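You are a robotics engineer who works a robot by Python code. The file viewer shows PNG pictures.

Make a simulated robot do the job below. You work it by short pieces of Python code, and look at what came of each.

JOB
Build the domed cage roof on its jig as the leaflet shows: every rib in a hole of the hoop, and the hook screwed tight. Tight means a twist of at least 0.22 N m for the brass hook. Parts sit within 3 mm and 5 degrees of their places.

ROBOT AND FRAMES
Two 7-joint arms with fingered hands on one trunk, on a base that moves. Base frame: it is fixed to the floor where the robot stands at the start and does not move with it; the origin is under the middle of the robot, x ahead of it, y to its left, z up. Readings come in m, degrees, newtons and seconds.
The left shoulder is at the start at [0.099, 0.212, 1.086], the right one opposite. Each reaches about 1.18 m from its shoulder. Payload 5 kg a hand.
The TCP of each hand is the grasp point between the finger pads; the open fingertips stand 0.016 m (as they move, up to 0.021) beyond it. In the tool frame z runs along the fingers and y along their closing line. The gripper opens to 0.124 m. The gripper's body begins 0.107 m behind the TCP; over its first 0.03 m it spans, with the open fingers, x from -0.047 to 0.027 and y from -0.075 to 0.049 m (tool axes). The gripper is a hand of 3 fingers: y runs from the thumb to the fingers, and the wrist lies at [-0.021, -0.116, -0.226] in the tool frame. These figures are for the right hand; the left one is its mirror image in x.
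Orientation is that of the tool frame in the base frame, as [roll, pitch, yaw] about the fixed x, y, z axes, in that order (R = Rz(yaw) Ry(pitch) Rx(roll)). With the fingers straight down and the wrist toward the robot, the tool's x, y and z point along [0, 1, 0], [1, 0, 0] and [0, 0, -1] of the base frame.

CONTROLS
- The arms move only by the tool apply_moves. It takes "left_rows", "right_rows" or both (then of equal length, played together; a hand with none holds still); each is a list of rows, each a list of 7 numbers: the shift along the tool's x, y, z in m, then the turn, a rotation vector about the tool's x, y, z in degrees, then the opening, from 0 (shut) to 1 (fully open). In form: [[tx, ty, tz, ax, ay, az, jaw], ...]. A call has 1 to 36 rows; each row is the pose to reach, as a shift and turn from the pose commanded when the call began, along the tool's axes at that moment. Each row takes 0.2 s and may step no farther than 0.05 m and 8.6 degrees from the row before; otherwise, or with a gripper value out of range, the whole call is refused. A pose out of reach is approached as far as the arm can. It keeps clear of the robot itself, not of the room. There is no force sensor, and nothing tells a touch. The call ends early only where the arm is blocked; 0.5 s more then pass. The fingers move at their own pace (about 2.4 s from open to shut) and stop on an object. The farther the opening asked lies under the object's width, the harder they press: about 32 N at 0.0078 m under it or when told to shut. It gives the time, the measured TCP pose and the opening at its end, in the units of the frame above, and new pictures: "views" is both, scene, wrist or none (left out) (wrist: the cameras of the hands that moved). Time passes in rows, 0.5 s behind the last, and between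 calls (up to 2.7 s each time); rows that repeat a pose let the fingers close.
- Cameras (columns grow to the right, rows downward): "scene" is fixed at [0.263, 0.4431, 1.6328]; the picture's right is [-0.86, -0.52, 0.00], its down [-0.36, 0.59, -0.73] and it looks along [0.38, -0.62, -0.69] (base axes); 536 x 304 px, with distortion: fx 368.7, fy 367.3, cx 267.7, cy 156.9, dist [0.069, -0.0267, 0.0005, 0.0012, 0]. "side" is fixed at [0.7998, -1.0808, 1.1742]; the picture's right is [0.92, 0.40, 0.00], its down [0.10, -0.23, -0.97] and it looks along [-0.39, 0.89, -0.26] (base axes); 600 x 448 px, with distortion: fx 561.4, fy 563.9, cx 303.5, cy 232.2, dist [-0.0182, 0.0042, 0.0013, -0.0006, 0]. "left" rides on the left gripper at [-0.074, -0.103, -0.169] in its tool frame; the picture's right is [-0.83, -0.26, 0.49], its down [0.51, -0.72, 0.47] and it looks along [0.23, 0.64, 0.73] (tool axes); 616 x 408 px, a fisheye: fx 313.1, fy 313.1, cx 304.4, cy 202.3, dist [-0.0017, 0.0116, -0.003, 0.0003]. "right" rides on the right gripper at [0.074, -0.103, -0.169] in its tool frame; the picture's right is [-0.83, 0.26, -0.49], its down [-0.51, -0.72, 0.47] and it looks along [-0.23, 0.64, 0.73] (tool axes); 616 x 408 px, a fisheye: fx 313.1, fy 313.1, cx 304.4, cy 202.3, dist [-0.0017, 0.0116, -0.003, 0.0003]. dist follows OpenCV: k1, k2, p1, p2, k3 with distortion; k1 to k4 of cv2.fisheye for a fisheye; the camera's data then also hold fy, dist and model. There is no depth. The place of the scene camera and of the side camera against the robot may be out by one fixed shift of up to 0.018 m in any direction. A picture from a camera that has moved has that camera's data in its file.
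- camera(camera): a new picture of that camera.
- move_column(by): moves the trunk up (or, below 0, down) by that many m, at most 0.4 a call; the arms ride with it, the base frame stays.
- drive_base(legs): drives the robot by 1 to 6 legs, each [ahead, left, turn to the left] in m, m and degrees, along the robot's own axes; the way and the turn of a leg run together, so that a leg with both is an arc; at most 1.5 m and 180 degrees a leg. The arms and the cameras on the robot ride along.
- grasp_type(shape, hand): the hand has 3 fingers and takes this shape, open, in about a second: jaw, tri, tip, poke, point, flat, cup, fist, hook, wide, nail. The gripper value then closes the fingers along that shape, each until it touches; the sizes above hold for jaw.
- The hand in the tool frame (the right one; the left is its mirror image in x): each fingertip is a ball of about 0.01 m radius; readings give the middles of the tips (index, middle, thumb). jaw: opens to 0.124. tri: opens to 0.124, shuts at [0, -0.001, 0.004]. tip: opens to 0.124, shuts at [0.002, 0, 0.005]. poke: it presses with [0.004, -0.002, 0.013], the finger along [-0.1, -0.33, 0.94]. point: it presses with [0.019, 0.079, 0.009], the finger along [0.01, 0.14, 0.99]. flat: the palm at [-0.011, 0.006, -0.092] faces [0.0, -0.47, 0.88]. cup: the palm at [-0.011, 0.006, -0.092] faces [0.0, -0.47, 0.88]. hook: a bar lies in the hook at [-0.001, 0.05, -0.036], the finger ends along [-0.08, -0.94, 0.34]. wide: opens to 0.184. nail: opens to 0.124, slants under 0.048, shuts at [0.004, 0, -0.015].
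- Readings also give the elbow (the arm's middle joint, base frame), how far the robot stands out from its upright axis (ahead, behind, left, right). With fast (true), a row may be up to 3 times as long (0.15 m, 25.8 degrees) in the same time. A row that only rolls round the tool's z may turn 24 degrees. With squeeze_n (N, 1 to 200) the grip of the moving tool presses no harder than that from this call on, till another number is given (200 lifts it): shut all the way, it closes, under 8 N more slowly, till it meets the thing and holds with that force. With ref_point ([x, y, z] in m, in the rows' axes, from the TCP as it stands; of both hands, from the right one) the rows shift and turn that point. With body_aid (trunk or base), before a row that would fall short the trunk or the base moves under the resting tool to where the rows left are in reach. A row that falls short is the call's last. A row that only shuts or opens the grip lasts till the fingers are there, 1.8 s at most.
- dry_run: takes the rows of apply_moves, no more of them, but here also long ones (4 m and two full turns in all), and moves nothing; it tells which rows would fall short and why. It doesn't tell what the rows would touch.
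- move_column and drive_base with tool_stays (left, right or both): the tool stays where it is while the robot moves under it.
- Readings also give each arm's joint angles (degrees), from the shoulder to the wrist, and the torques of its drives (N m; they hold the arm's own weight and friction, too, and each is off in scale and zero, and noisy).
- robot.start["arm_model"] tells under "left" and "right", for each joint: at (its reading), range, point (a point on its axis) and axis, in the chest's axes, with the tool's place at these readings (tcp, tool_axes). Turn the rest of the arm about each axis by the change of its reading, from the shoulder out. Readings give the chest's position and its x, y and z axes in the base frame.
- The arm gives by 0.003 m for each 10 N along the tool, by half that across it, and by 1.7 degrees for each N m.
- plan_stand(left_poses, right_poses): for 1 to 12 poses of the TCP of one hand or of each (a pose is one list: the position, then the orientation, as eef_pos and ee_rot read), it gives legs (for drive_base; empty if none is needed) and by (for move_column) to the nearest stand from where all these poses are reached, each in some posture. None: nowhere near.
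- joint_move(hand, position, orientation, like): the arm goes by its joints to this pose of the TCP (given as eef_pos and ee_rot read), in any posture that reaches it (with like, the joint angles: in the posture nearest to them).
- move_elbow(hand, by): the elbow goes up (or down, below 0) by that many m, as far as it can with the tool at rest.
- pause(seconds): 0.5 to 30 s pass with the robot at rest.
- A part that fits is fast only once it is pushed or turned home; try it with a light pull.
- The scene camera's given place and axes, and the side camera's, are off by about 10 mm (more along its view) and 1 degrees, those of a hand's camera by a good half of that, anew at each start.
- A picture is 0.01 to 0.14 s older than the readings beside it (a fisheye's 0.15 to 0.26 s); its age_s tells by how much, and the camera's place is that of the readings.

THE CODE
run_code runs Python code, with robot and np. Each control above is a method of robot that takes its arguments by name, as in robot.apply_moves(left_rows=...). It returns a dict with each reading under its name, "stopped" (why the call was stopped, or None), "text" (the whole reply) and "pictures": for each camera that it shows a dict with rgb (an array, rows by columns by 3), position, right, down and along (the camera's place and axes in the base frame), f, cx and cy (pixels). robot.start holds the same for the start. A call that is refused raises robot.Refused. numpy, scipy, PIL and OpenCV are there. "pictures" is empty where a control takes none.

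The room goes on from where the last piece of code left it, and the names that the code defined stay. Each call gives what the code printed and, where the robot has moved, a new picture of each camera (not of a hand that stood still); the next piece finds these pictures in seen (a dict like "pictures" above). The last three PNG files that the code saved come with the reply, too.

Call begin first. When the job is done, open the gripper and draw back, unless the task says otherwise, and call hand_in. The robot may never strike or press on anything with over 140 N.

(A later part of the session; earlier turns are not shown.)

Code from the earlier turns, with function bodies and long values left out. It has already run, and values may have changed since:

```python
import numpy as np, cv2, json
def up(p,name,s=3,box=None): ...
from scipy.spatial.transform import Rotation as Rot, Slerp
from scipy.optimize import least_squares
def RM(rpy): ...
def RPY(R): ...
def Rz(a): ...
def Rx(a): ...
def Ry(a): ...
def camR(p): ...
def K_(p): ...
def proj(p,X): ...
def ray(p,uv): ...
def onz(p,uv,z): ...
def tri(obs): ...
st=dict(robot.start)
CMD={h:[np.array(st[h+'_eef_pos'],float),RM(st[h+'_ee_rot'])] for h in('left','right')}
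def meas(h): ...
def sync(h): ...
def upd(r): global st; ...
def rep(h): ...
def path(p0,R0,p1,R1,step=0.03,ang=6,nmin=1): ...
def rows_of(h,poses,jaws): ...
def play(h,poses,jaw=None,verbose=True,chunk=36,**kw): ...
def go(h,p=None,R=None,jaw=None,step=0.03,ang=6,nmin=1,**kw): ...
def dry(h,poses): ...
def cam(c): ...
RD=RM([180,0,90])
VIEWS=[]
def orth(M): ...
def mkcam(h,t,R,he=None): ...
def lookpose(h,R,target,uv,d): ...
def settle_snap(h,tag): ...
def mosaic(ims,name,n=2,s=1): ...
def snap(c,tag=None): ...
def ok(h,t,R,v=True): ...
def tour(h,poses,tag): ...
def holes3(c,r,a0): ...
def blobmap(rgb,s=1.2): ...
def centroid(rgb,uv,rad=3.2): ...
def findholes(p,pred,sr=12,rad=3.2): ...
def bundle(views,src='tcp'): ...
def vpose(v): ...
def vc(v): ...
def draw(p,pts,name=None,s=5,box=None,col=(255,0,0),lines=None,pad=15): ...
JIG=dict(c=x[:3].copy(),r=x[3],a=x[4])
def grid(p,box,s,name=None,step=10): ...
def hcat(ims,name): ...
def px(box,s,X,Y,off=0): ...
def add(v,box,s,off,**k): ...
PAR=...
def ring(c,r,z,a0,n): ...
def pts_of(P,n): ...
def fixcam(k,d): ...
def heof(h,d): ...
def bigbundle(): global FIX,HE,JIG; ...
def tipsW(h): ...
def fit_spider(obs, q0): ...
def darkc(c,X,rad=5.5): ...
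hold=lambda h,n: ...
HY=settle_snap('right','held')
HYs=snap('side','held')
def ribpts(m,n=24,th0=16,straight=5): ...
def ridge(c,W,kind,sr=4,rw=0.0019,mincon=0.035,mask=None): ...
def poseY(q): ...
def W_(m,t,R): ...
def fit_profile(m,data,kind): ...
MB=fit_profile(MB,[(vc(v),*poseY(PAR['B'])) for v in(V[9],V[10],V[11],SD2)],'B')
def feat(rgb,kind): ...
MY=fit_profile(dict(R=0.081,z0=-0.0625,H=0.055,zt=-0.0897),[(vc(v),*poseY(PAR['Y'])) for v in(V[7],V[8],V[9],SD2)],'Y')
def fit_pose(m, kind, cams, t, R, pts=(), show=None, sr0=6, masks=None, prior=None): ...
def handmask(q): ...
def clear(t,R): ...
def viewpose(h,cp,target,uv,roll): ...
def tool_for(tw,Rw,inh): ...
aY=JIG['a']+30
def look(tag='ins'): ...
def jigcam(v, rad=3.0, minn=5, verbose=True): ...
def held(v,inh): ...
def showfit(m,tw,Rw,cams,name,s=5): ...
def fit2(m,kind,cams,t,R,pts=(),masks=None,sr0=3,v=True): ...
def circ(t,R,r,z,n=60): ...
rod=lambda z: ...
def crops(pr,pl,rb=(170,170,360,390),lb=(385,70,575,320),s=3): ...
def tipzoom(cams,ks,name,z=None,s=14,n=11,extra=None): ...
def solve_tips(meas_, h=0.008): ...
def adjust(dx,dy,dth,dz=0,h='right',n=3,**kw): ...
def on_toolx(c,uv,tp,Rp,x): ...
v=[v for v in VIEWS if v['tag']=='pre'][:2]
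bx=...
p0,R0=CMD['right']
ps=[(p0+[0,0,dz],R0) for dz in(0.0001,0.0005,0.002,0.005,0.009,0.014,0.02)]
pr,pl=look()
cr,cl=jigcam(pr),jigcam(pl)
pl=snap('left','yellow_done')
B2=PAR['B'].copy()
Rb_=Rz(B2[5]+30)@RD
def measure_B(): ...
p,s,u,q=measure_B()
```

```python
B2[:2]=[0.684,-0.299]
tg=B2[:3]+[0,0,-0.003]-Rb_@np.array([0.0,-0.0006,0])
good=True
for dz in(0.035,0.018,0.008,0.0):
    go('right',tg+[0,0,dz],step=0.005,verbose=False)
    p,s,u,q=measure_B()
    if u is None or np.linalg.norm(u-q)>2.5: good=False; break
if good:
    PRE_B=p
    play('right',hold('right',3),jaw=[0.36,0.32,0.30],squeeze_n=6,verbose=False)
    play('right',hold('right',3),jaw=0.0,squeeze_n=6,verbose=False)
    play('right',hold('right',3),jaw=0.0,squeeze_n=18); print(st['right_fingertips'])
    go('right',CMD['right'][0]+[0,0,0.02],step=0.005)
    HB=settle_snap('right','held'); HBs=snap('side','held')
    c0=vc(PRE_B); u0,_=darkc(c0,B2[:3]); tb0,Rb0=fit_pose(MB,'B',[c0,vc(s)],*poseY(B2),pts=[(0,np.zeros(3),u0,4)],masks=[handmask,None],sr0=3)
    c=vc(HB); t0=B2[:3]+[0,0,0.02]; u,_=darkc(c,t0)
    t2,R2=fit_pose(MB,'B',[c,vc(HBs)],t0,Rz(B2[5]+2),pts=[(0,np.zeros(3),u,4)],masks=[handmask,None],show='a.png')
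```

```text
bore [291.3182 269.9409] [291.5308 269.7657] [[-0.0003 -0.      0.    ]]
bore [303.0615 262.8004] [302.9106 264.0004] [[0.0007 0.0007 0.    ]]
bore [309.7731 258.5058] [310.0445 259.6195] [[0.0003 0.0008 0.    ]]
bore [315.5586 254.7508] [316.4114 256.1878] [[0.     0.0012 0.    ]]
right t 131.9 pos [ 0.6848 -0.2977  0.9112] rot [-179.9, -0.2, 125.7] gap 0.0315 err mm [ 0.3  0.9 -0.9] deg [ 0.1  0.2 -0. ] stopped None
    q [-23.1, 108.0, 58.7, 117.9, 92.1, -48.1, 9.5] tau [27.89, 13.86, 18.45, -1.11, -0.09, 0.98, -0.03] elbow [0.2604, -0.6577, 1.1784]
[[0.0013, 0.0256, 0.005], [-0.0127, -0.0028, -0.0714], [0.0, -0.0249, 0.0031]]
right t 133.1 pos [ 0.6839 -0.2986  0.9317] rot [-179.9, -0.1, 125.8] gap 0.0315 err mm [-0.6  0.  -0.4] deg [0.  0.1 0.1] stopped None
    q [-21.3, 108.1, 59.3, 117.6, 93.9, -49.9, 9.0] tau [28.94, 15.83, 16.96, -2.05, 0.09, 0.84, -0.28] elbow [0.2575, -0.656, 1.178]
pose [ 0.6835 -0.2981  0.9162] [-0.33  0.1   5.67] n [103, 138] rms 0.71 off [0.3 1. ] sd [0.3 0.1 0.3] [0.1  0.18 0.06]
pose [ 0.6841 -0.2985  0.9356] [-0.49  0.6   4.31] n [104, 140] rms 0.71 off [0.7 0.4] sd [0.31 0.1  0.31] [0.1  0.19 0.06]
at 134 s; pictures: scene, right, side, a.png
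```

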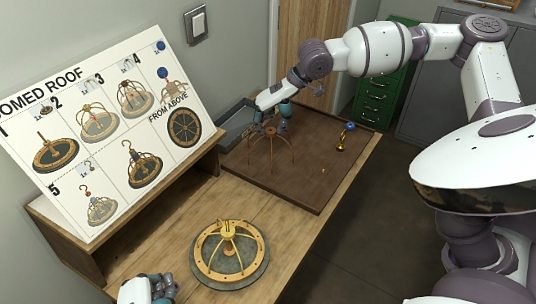

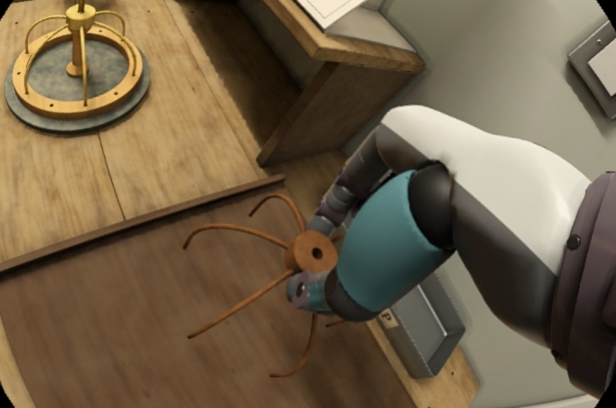

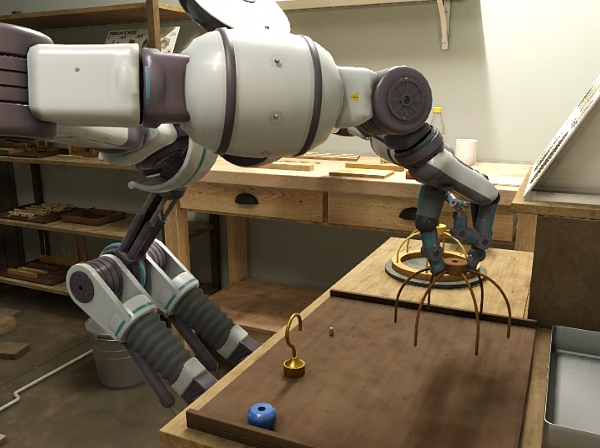

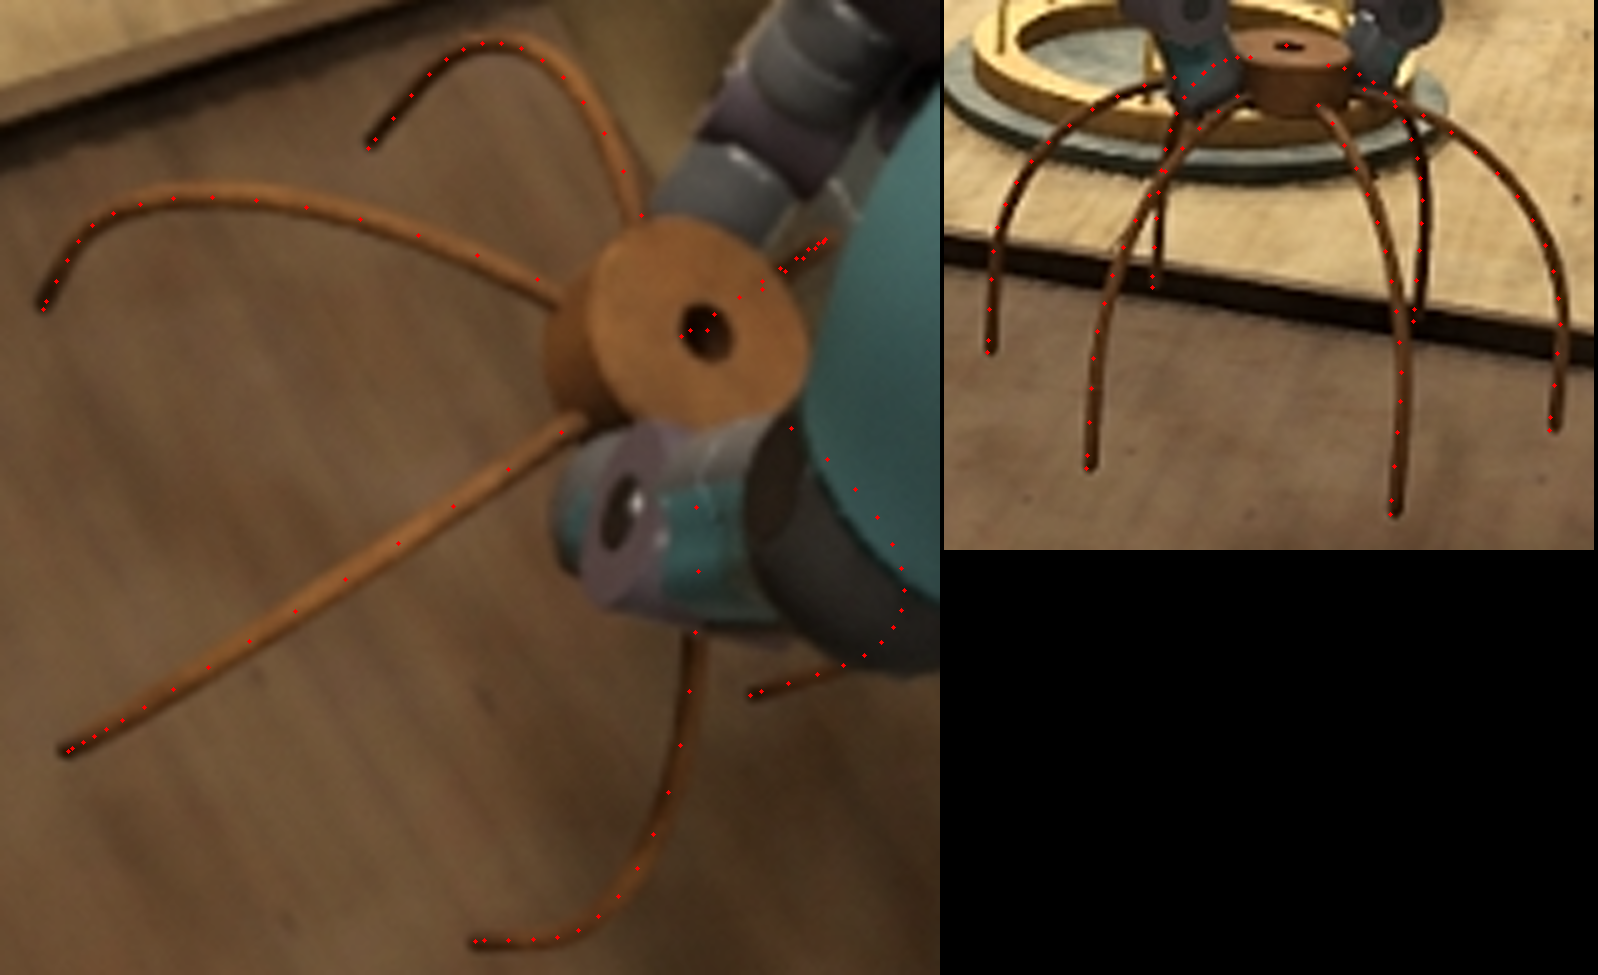

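```python
tp,Rp=vpose(HB); tB=np.array([0.6844,-0.2987,0.9352]); RB=RM([-0.2,0.5,4.33])
INB=(Rp.T@(tB-tp),Rp.T@RB); print(INB[0]); UB0=u.copy()
aB=JIG['a']+60
oks=[]
for z in(1.075,0.97,0.912):
    t,R=tool_for([*JIG['c'][:2],z],Rz(aB),INB); oks.append(ok('right',t,R)); print(t,RPY(R),oks[-1])
if all(oks):
    t,R=tool_for([*JIG['c'][:2],1.075],Rz(aB),INB)
    go('right',[CMD['right'][0][0],CMD['right'][0][1],0.98],step=0.015,verbose=False)
    go('right',[0.61,-0.29,1.07],step=0.02,verbose=False)
    go('right',t,R,step=0.02,ang=4)
    t,R=tool_for([*JIG['c'][:2],0.971],Rz(aB),INB)
    go('right',t,R,step=0.01)
    pr,pl=look(); cr,cl=jigcam(pr),jigcam(pl)
    tw,Rw=held(pr,INB); print('expected',tw,RPY(Rw))
    u,_=centroid(pr['rgb'],UB0,5.5); print(u-UB0)
    showfit(MB,tw,Rw,[cr,cl],'a.png',4)
```

```text
[ 0.0003  0.0011 -0.0037]
[0.5961 0.0498 1.0713] [ 179.6413    0.0133 -179.8165] True
[0.5961 0.0498 0.9663] [ 179.6413    0.0133 -179.8165] True
[0.5961 0.0498 0.9083] [ 179.6413    0.0133 -179.8165] True
right t 140.8 pos [0.5964 0.0505 1.0705] rot [179.7, 0.0, -179.7] gap 0.0315 err mm [ 0.3  0.7 -0.8] deg [-0.1  0.   0.1] stopped None
    q [-25.9, 142.2, 80.5, 111.6, 127.6, -54.6, -22.9] tau [38.06, 2.8, 16.31, -4.8, 0.53, 0.96, 0.09] elbow [0.4503, -0.4744, 1.2821]
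right t 143.4 pos [0.5957 0.0487 0.9662] rot [179.6, -0.1, -179.7] gap 0.0305 err mm [-0.4 -1.1 -1.1] deg [0.  0.1 0.1] stopped None
    q [-32.0, 141.7, 75.4, 115.9, 119.2, -46.8, -22.1] tau [39.33, 1.42, 15.84, -3.24, 0.38, 0.77, -0.07] elbow [0.4667, -0.4809, 1.2388]
right holes 11 med res px 0.14 d [-0.21  1.16 -1.91] [-0.18  0.03 -0.03] vs cmd [ 0.25  0.3  -2.35]
left holes 11 med res px 0.15 d [-0.21  0.9   0.15] [ 0.06 -0.    0.03] vs cmd [-1.25  1.03 -1.01]
expected [0.596  0.0512 0.9687] [-0.0288  0.1441 58.7766]
[1.4234 0.9163]
at 144 s; pictures: scene, right, side, a.png
```

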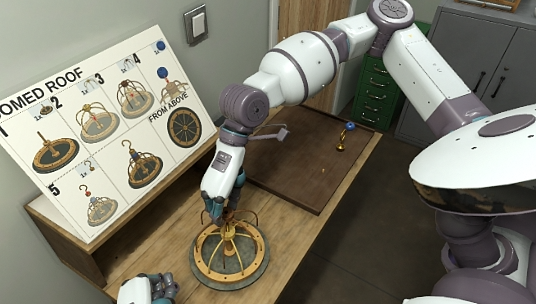

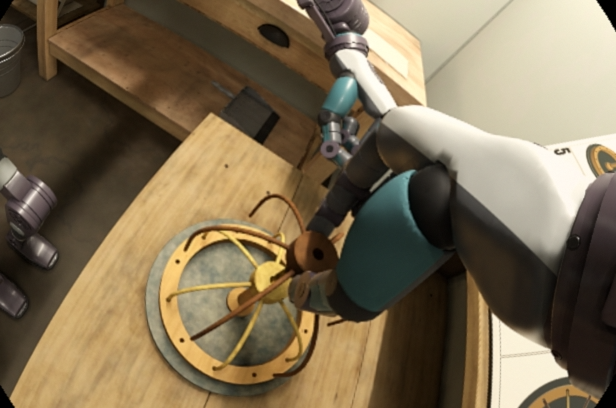

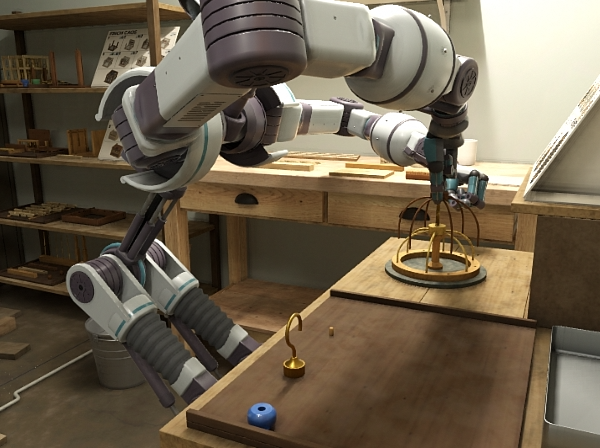

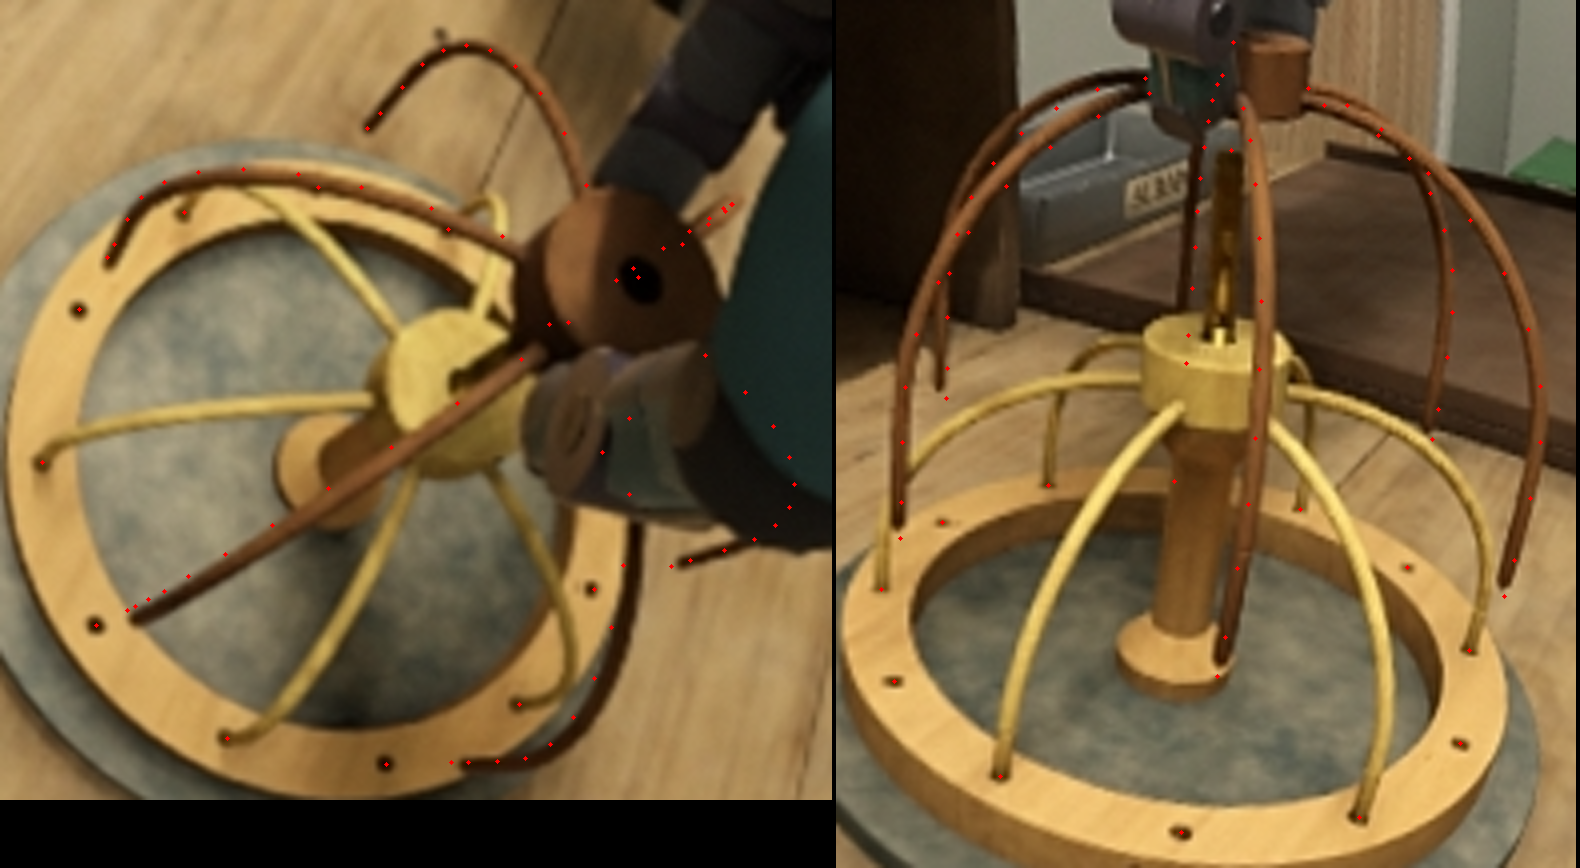

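```python
def feat(rgb,kind):
    f=rgb.astype(float)
    if kind=='Y': return np.sqrt(np.clip(2*f[...,1]-f[...,2]-0.4*f[...,0],1,None))/60
    return (f[...,0]-f[...,1])/(f[...,0]+f[...,1]+15)
FREE=[0,2,4,6,8,10]
def jigcam(v,rad=3.0,minn=3,verbose=True,only=None):
    v.pop('pose',None)
    c=vc(v); H=holes3(JIG['c'],JIG['r'],JIG['a']); hs,b=findholes(v,proj(c,H),sr=3,rad=rad)
    t,R=vpose(v); t=(t*2+v['cmd'][0])/3; idx=[i for i in hs if i in (FREE if only is None else only)]
    if len(idx)<minn: print('few holes',len(idx)); v['pose']=(t,R); return vc(v)
    def f(d):
        cc=mkcam(v['cam'],t+d[:3],Rot.from_rotvec(d[3:]).as_matrix()@R)
        return np.r_[((proj(cc,H[idx])-np.array([hs[i] for i in idx]))/0.15).ravel(),d[:3]/0.0006,d[3:]/np.radians(0.12)]
    s=least_squares(f,np.zeros(6),loss='cauchy',f_scale=2.5,x_scale=1e-3); d=s.x
    v['pose']=(t+d[:3],Rot.from_rotvec(d[3:]).as_matrix()@R)
    if verbose: print(v['cam'],'holes',idx,'res px',np.round(np.linalg.norm(s.fun[:-6].reshape(-1,2),axis=1)*0.15,2),'d',(d[:3]*1000).round(2),np.degrees(d[3:]).round(2),'vs cmd',((v['pose'][0]-v['cmd'][0])*1000).round(2))
    return vc(v)
P_=np.r_[W_(MB,tw,Rw)[:,::3].reshape(-1,3),ring([0,0],MB['R'],MB['zt'],0,6)@Rw.T+tw,[tw],holes3(JIG['c'],JIG['r'],JIG['a']),[[*JIG['c'][:2],PAR['rodtop'][0]]]]
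bxr=draw(cr,P_,s=4,pad=10)[1]; bxl=draw(cl,P_,s=4,pad=10)[1]; offl=(bxr[2]-bxr[0])*4+4
cr,cl=jigcam(pr),jigcam(pl)
TIPS=ring([0,0],0.0811,MB['zt']+0.001,0,6)
def tip_pts(j,c,uvs,t,R,w=2):
    q=proj(c,TIPS@R.T+t); return [(j,TIPS[np.linalg.norm(q-u,axis=1).argmin()],u,w) for u in uvs]
tw2=tw+[0,0,0.003]
pts=tip_pts(0,cr,[px(bxr,4,*q) for q in[(368,127),(108,264),(136,618),(466,766),(681,564)]],tw2,Rw)+tip_pts(1,cl,[px(bxl,4,*q,offl) for q in[(898,524),(939,387),(1220,660),(1505,583)]],tw2,Rw)+[(0,np.zeros(3),px(bxr,4,641,280),4)]
tc,Rc=fit2(MB,'B',[cr,cl],tw2,Rw,pts=pts,masks=[handmask,None])
showfit(MB,tc,Rc,[cr,cl],'a.png',4)
sd=snap('side'); 
a=draw(cl,[tc,tc-[0,0,0.045]],s=10,pad=25,lines=[circ(tc,Rc,0.0175,0),circ(tc,Rc,0.0175,-0.014),rod(PAR['rodtop'][0]),rod(0.93)])[0]
b=draw(cr,[tc,tc-[0,0,0.06]],s=8,pad=28,lines=[circ(tc,Rc,0.0175,0),circ(tc,Rc,0.0037,0),rod(PAR['rodtop'][0]),rod(0.901),circ(np.r_[JIG['c'][:2],0.9],np.eye(3),0.0175,0)])[0]
hcat([a,b],'b.png')
```

```text
right holes [0, 4, 6, 8, 10] res px [0.26 0.79 0.08 0.1  0.1 ] d [-0.22  0.38 -0.77] [-0.03 -0.08 -0.02] vs cmd [ 0.08 -0.2  -1.07]
left holes [0, 2, 4, 6, 8] res px [0.09 0.07 0.04 0.15 0.1 ] d [-0.33  0.72 -0.28] [ 0.04 -0.01 -0.  ] vs cmd [-1.02  0.81 -1.05]
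fit: off axis mm [ 0.92 -0.41] z 0.9701 rpy [-0.3  -0.27 59.75] n [98, 124] rms 0.76
at 144 s; pictures: a.png, b.png
```

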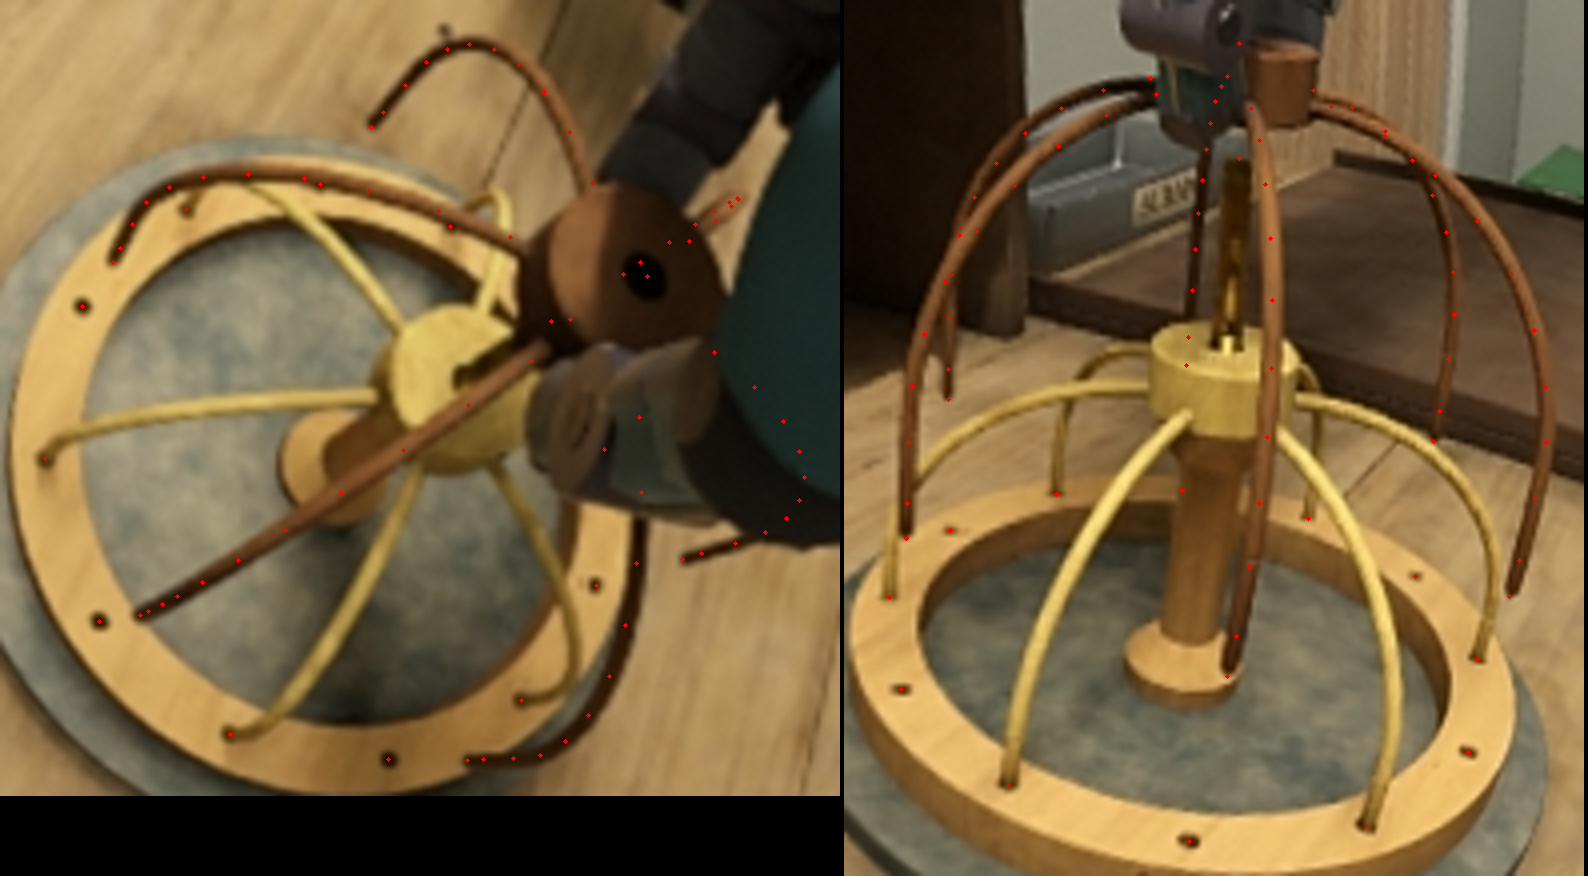

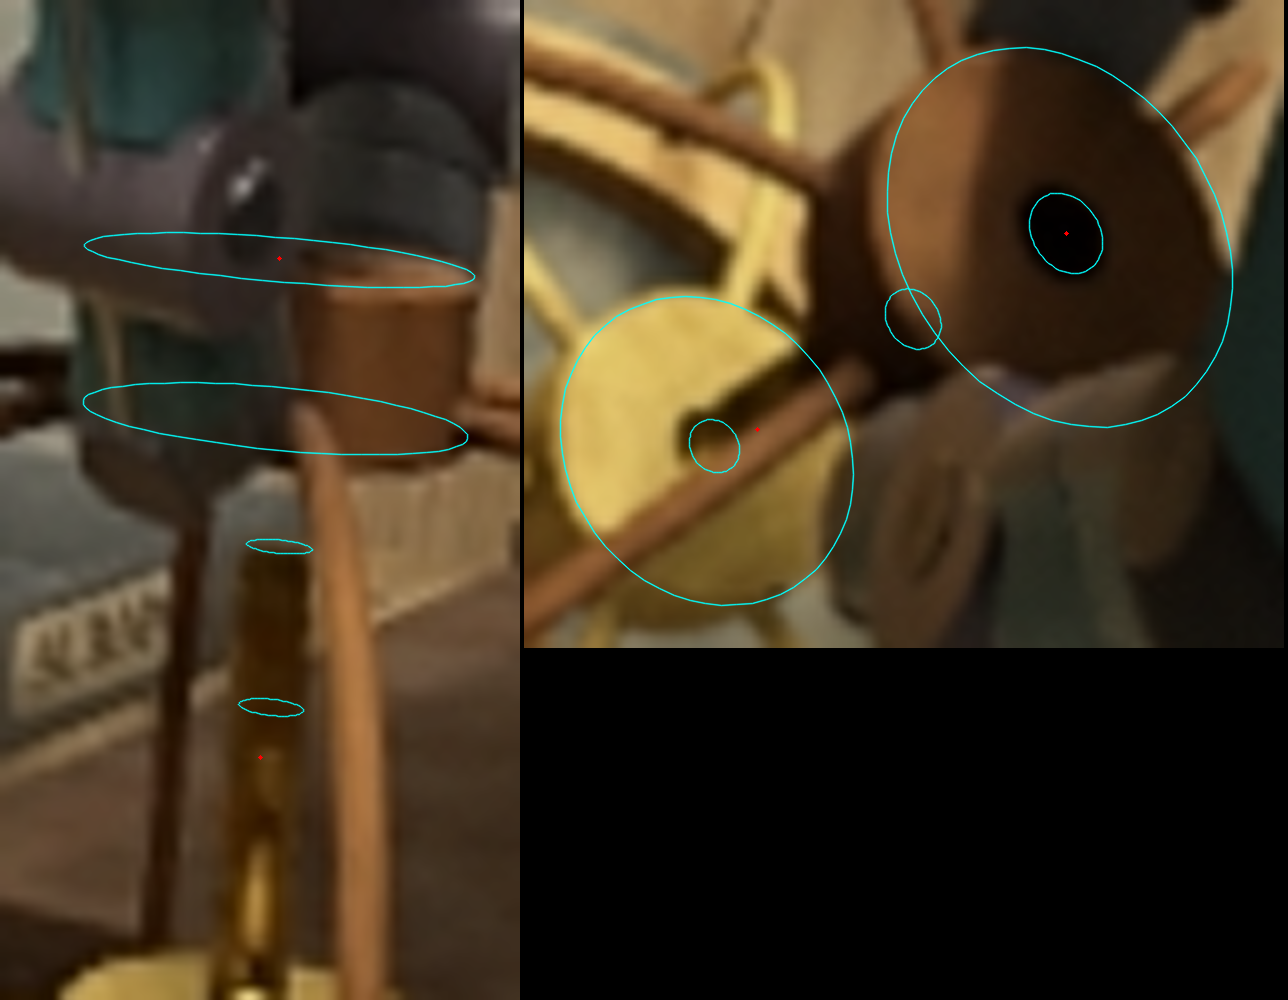

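```python
RODOFF=np.array([0.0,0.0008])
adjust(-0.8,1.1,-1.05,-6,n=4)
pr,pl=look(); cr,cl=jigcam(pr),jigcam(pl)
U0,_=centroid(pr['rgb'],px(bxr,4,641,280),6.5); print(U0,px(bxr,4,641,280))
tc,Rc=fit2(MB,'B',[cr,cl],tc+[-0.0008,0.0011,-0.006],Rz(-1.05)@Rc,pts=[(0,np.zeros(3),px(bxr,4,641,280),2)],masks=[handmask,None])
a=draw(cl,[tc,tc-[0,0,0.045]],s=10,pad=25,lines=[circ(tc,Rc,0.0175,0),circ(tc,Rc,0.0175,-0.015),rod(PAR['rodtop'][0]),rod(0.93)])[0]
b=draw(cr,[tc,tc-[0,0,0.06]],s=8,pad=28,lines=[circ(tc,Rc,0.0175,0),circ(tc,Rc,0.0037,0),rod(PAR['rodtop'][0]),rod(0.901),circ(np.r_[JIG['c'][:2],0.9],np.eye(3),0.0175,0)])[0]
hcat([a,b],'b.png')
```

```text
right t 145.0 pos [0.5965 0.0507 0.9605] rot [179.6, -0.1, 179.2] gap 0.0305 err mm [ 1.3 -0.2 -0.8] deg [0.  0.1 0.1] stopped None
    q [-31.7, 141.8, 74.6, 116.4, 118.1, -45.7, -20.5] tau [38.46, 1.43, 15.7, -3.19, 0.27, 0.86, -0.12] elbow [0.4687, -0.4817, 1.2433]
right holes [4, 6, 8, 10] res px [0.96 0.08 0.02 0.06] d [-0.16 -0.12 -0.38] [-0.08 -0.    0.02] vs cmd [ 0.42 -0.21 -0.76]
left holes [0, 2, 4, 6, 8] res px [0.09 0.07 0.02 0.08 0.06] d [-0.23  0.79 -0.26] [ 0.05 -0.01 -0.01] vs cmd [-0.94  0.91 -0.96]
[317.4132 253.4508] [317.875 253.625]
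fit: off axis mm [0.33 0.98] z 0.9639 rpy [ 0.24 -0.02 56.91] n [100, 120] rms 0.92
at 146 s; pictures: scene, right, side, b.png
```

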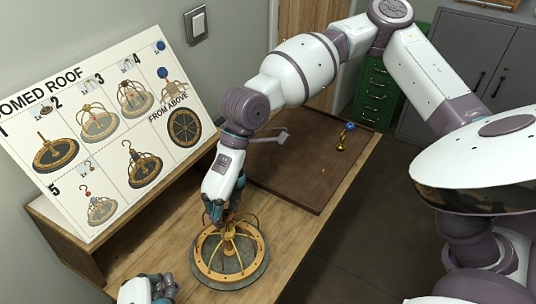

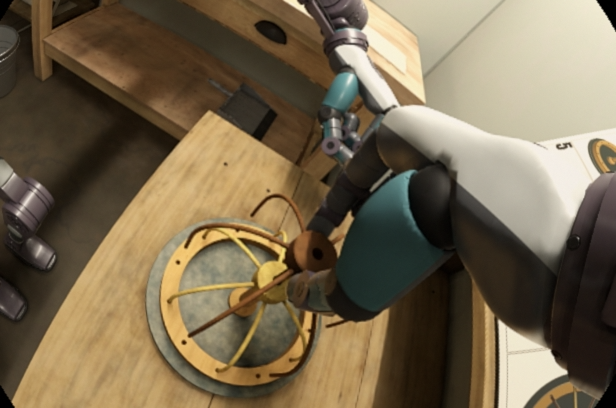

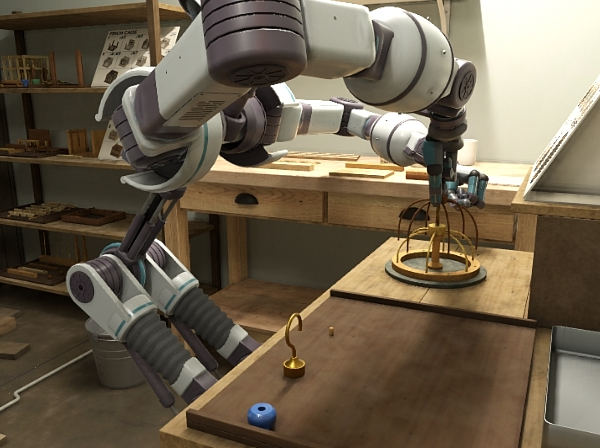

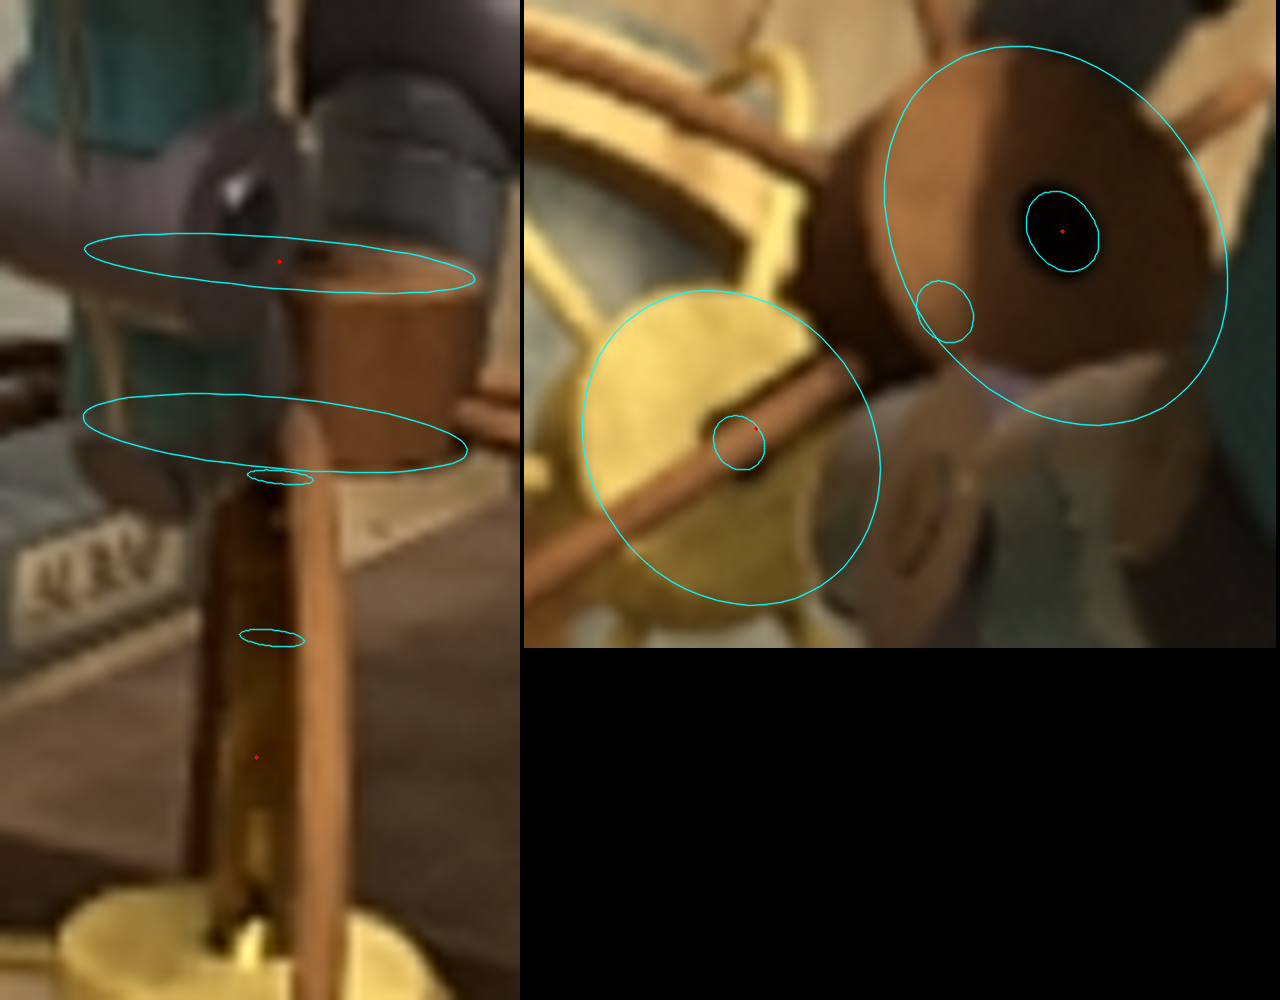

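```python
print(st['right_fingertips'])
ims=[]
for dz in(-0.005,-0.004,-0.005):
    go('right',CMD['right'][0]+[0,0,dz],step=0.001); print(st['right_fingertips'])
    pr,pl=look(); cr,cl=jigcam(pr,verbose=False),jigcam(pl,verbose=False)
    u,_=centroid(pr['rgb'],U0,6.5); print('bore shift px',None if u is None else u-U0)
    tc,Rc=fit2(MB,'B',[cr,cl],tc+[0,0,dz],Rc,masks=[handmask,None],sr0=4)
    ims.append(grid(pl,(440,80,530,190),6))
    if u is None or np.linalg.norm(u-U0)>1.5: break
hcat(ims,'a.png'); hcat(crops(pr,pl,s=4),'b.png')
```

```text
[[0.0013, 0.0256, 0.005], [-0.0127, -0.0028, -0.0714], [0.0, -0.0253, 0.0032]]
right t 146.8 pos [0.5977 0.0501 0.9576] rot [179.6, -0.1, 179.2] gap 0.0305 err mm [ 2.5 -0.8  1.3] deg [0.  0.1 0.1] stopped None
    q [-32.0, 141.8, 74.3, 116.5, 117.7, -45.3, -20.5] tau [39.05, 2.53, 16.48, -3.59, 0.4, 0.91, -0.11] elbow [0.4697, -0.48, 1.2381]
[[0.0013, 0.0256, 0.005], [-0.0127, -0.0028, -0.0714], [0.0, -0.0253, 0.0032]]
bore shift px [-0.0438  0.0459]
fit: off axis mm [0.98 0.87] z 0.9591 rpy [ 0.65  0.25 56.93] n [102, 126] rms 0.98
right t 148.4 pos [0.5968 0.0507 0.952 ] rot [179.5, 0.0, 179.2] gap 0.0304 err mm [ 1.6 -0.2 -0.3] deg [0.1 0.  0.1] stopped None
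    q [-32.2, 141.9, 74.0, 116.6, 117.3, -44.8, -20.4] tau [39.06, 1.68, 17.1, -2.57, 0.46, 0.89, -0.11] elbow [0.4709, -0.4829, 1.2405]
[[0.0013, 0.0256, 0.005], [-0.0127, -0.0028, -0.0714], [0.0, -0.0253, 0.0032]]
bore shift px [-0.1019  0.242 ]
fit: off axis mm [0.88 2.36] z 0.9548 rpy [ 0.34  0.59 56.76] n [101, 130] rms 0.97
right t 150.2 pos [0.5955 0.0516 0.9474] rot [179.5, -0.1, 179.2] gap 0.0304 err mm [0.3 0.7 0.1] deg [0.1 0.1 0.1] stopped None
    q [-32.5, 142.0, 73.7, 116.7, 116.9, -44.5, -20.4] tau [39.4, 2.52, 16.42, -2.83, 0.33, 1.03, -0.13] elbow [0.468, -0.4776, 1.2356]
[[0.0013, 0.0256, 0.005], [-0.0127, -0.0028, -0.0714], [0.0, -0.0253, 0.0032]]
bore shift px [-0.03   0.076]
fit: off axis mm [0.78 1.84] z 0.9498 rpy [ 0.2   0.39 56.15] n [98, 126] rms 0.86
at 151 s; pictures: scene, right, side, a.png, b.png
```

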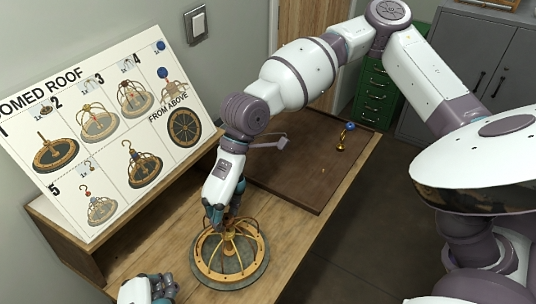

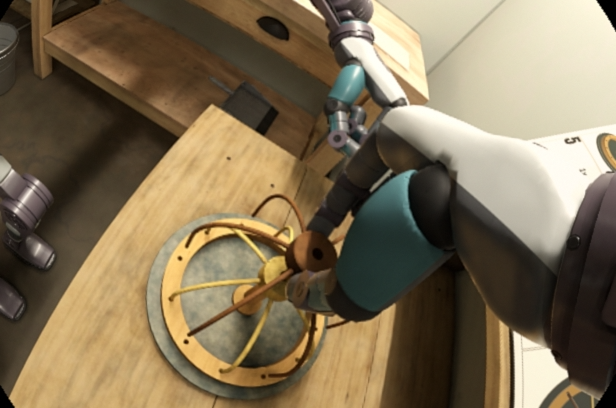

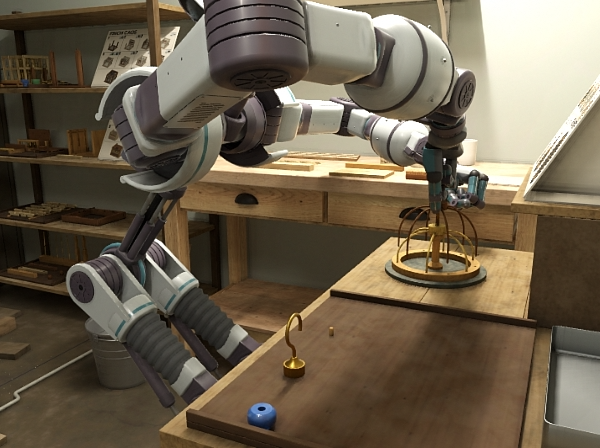

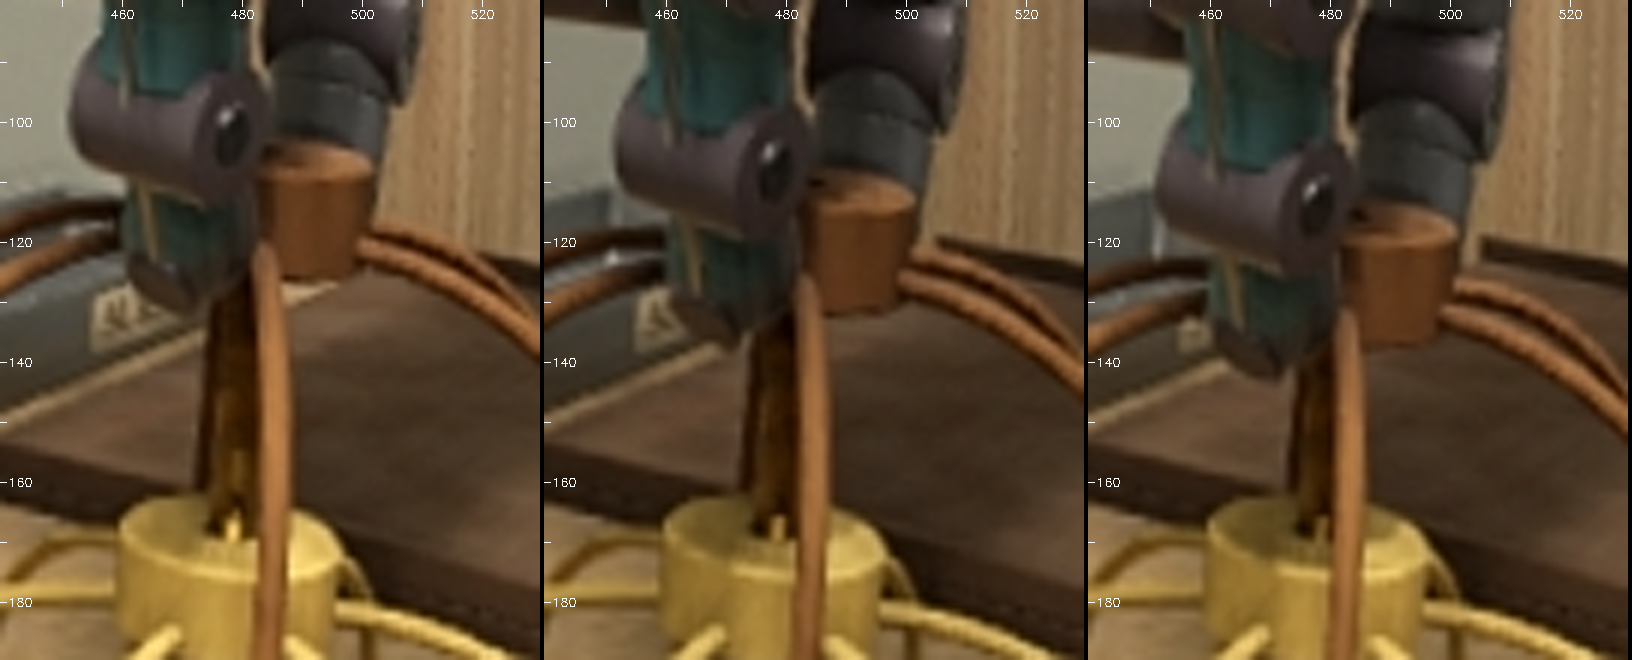

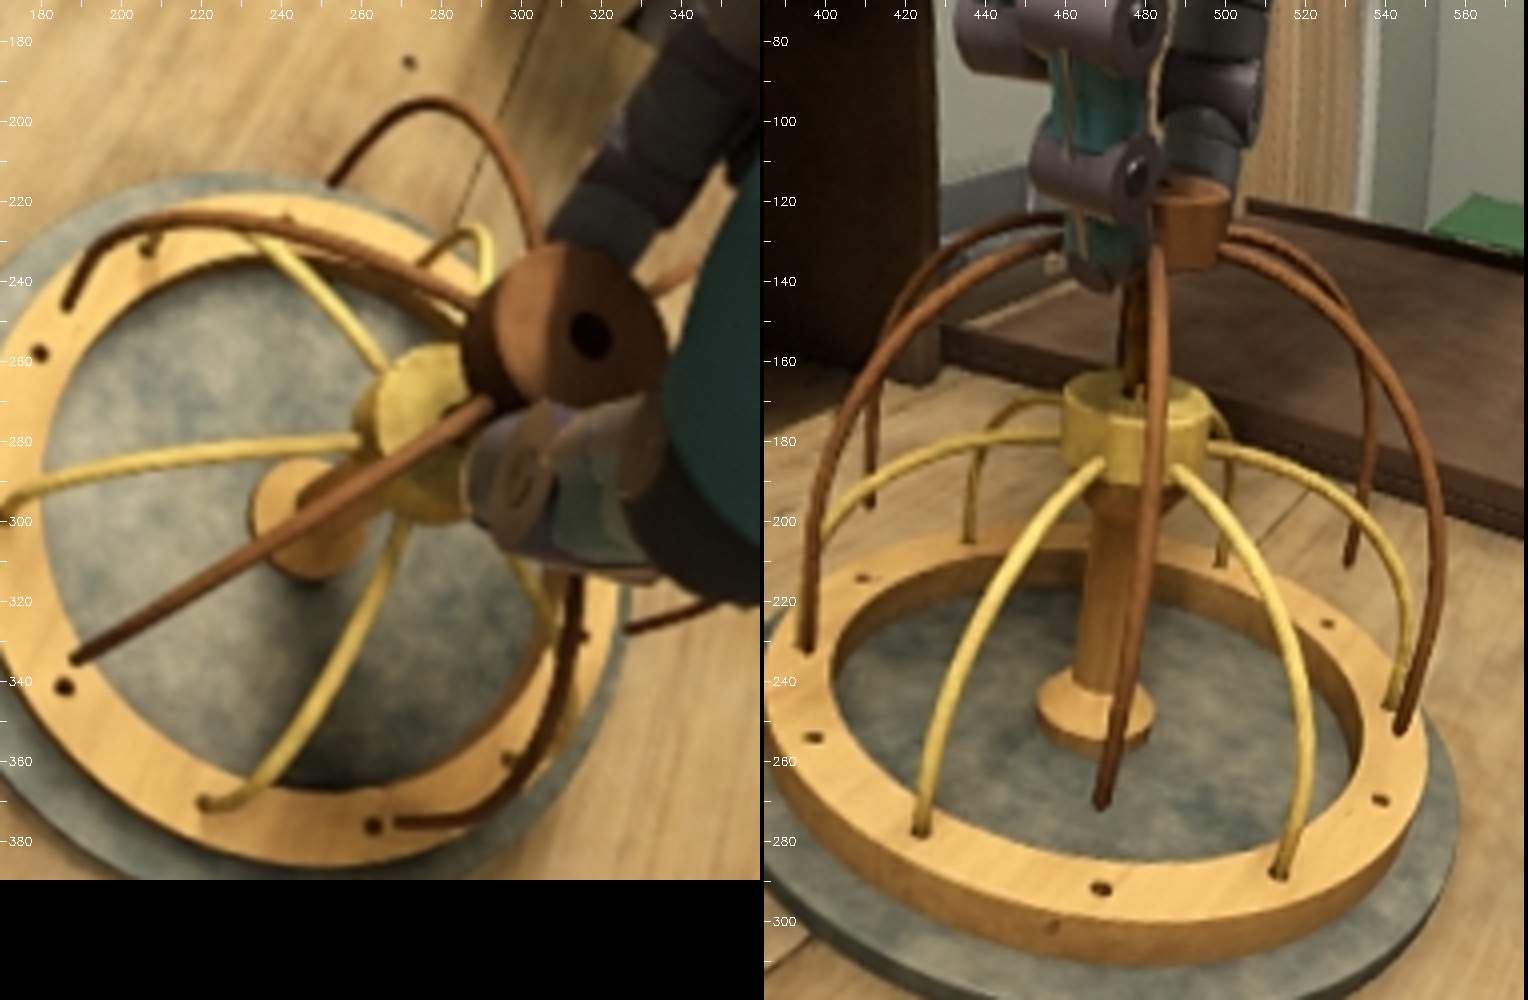

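```python
adjust(-0.3,-0.4,2.4,-17.5,n=8); print(st['right_fingertips'])
pr,pl=look(); cr,cl=jigcam(pr),jigcam(pl)
tc,Rc=fit2(MB,'B',[cr,cl],tc+[0,0,-0.0175],Rz(2.4)@Rc,masks=[handmask,None],sr0=4)
tipzoom([cr,cl],FREE,'a.png',s=13)
```

```text
right t 152.5 pos [0.5961 0.0505 0.9297] rot [179.6, -0.2, -178.8] gap 0.0304 err mm [ 1.2  0.1 -0.1] deg [ 0.   0.2 -0.3] stopped None
    q [-34.1, 142.1, 73.4, 116.5, 116.9, -44.2, -23.1] tau [39.42, 2.57, 17.0, -2.72, 0.31, 0.94, 0.11] elbow [0.4745, -0.4764, 1.2248]
[[0.0008, 0.0241, 0.0051], [-0.0127, -0.0028, -0.0714], [0.0, -0.0253, 0.0032]]
right holes [0, 4, 6, 8, 10] res px [0.83 0.28 0.01 0.3  0.59] d [ 0.06 -0.44 -0.01] [0.14 0.21 0.02] vs cmd [ 0.62 -0.32 -0.43]
left holes [0, 2, 4, 6] res px [0.16 0.08 0.29 0.37] d [-0.54  0.38 -0.03] [ 0.39 -0.13  0.02] vs cmd [-1.26  0.51 -0.73]
fit: off axis mm [0.67 1.48] z 0.932 rpy [ 0.44  0.79 57.58] n [96, 127] rms 0.81
at 153 s; pictures: scene, right, side, a.png
```

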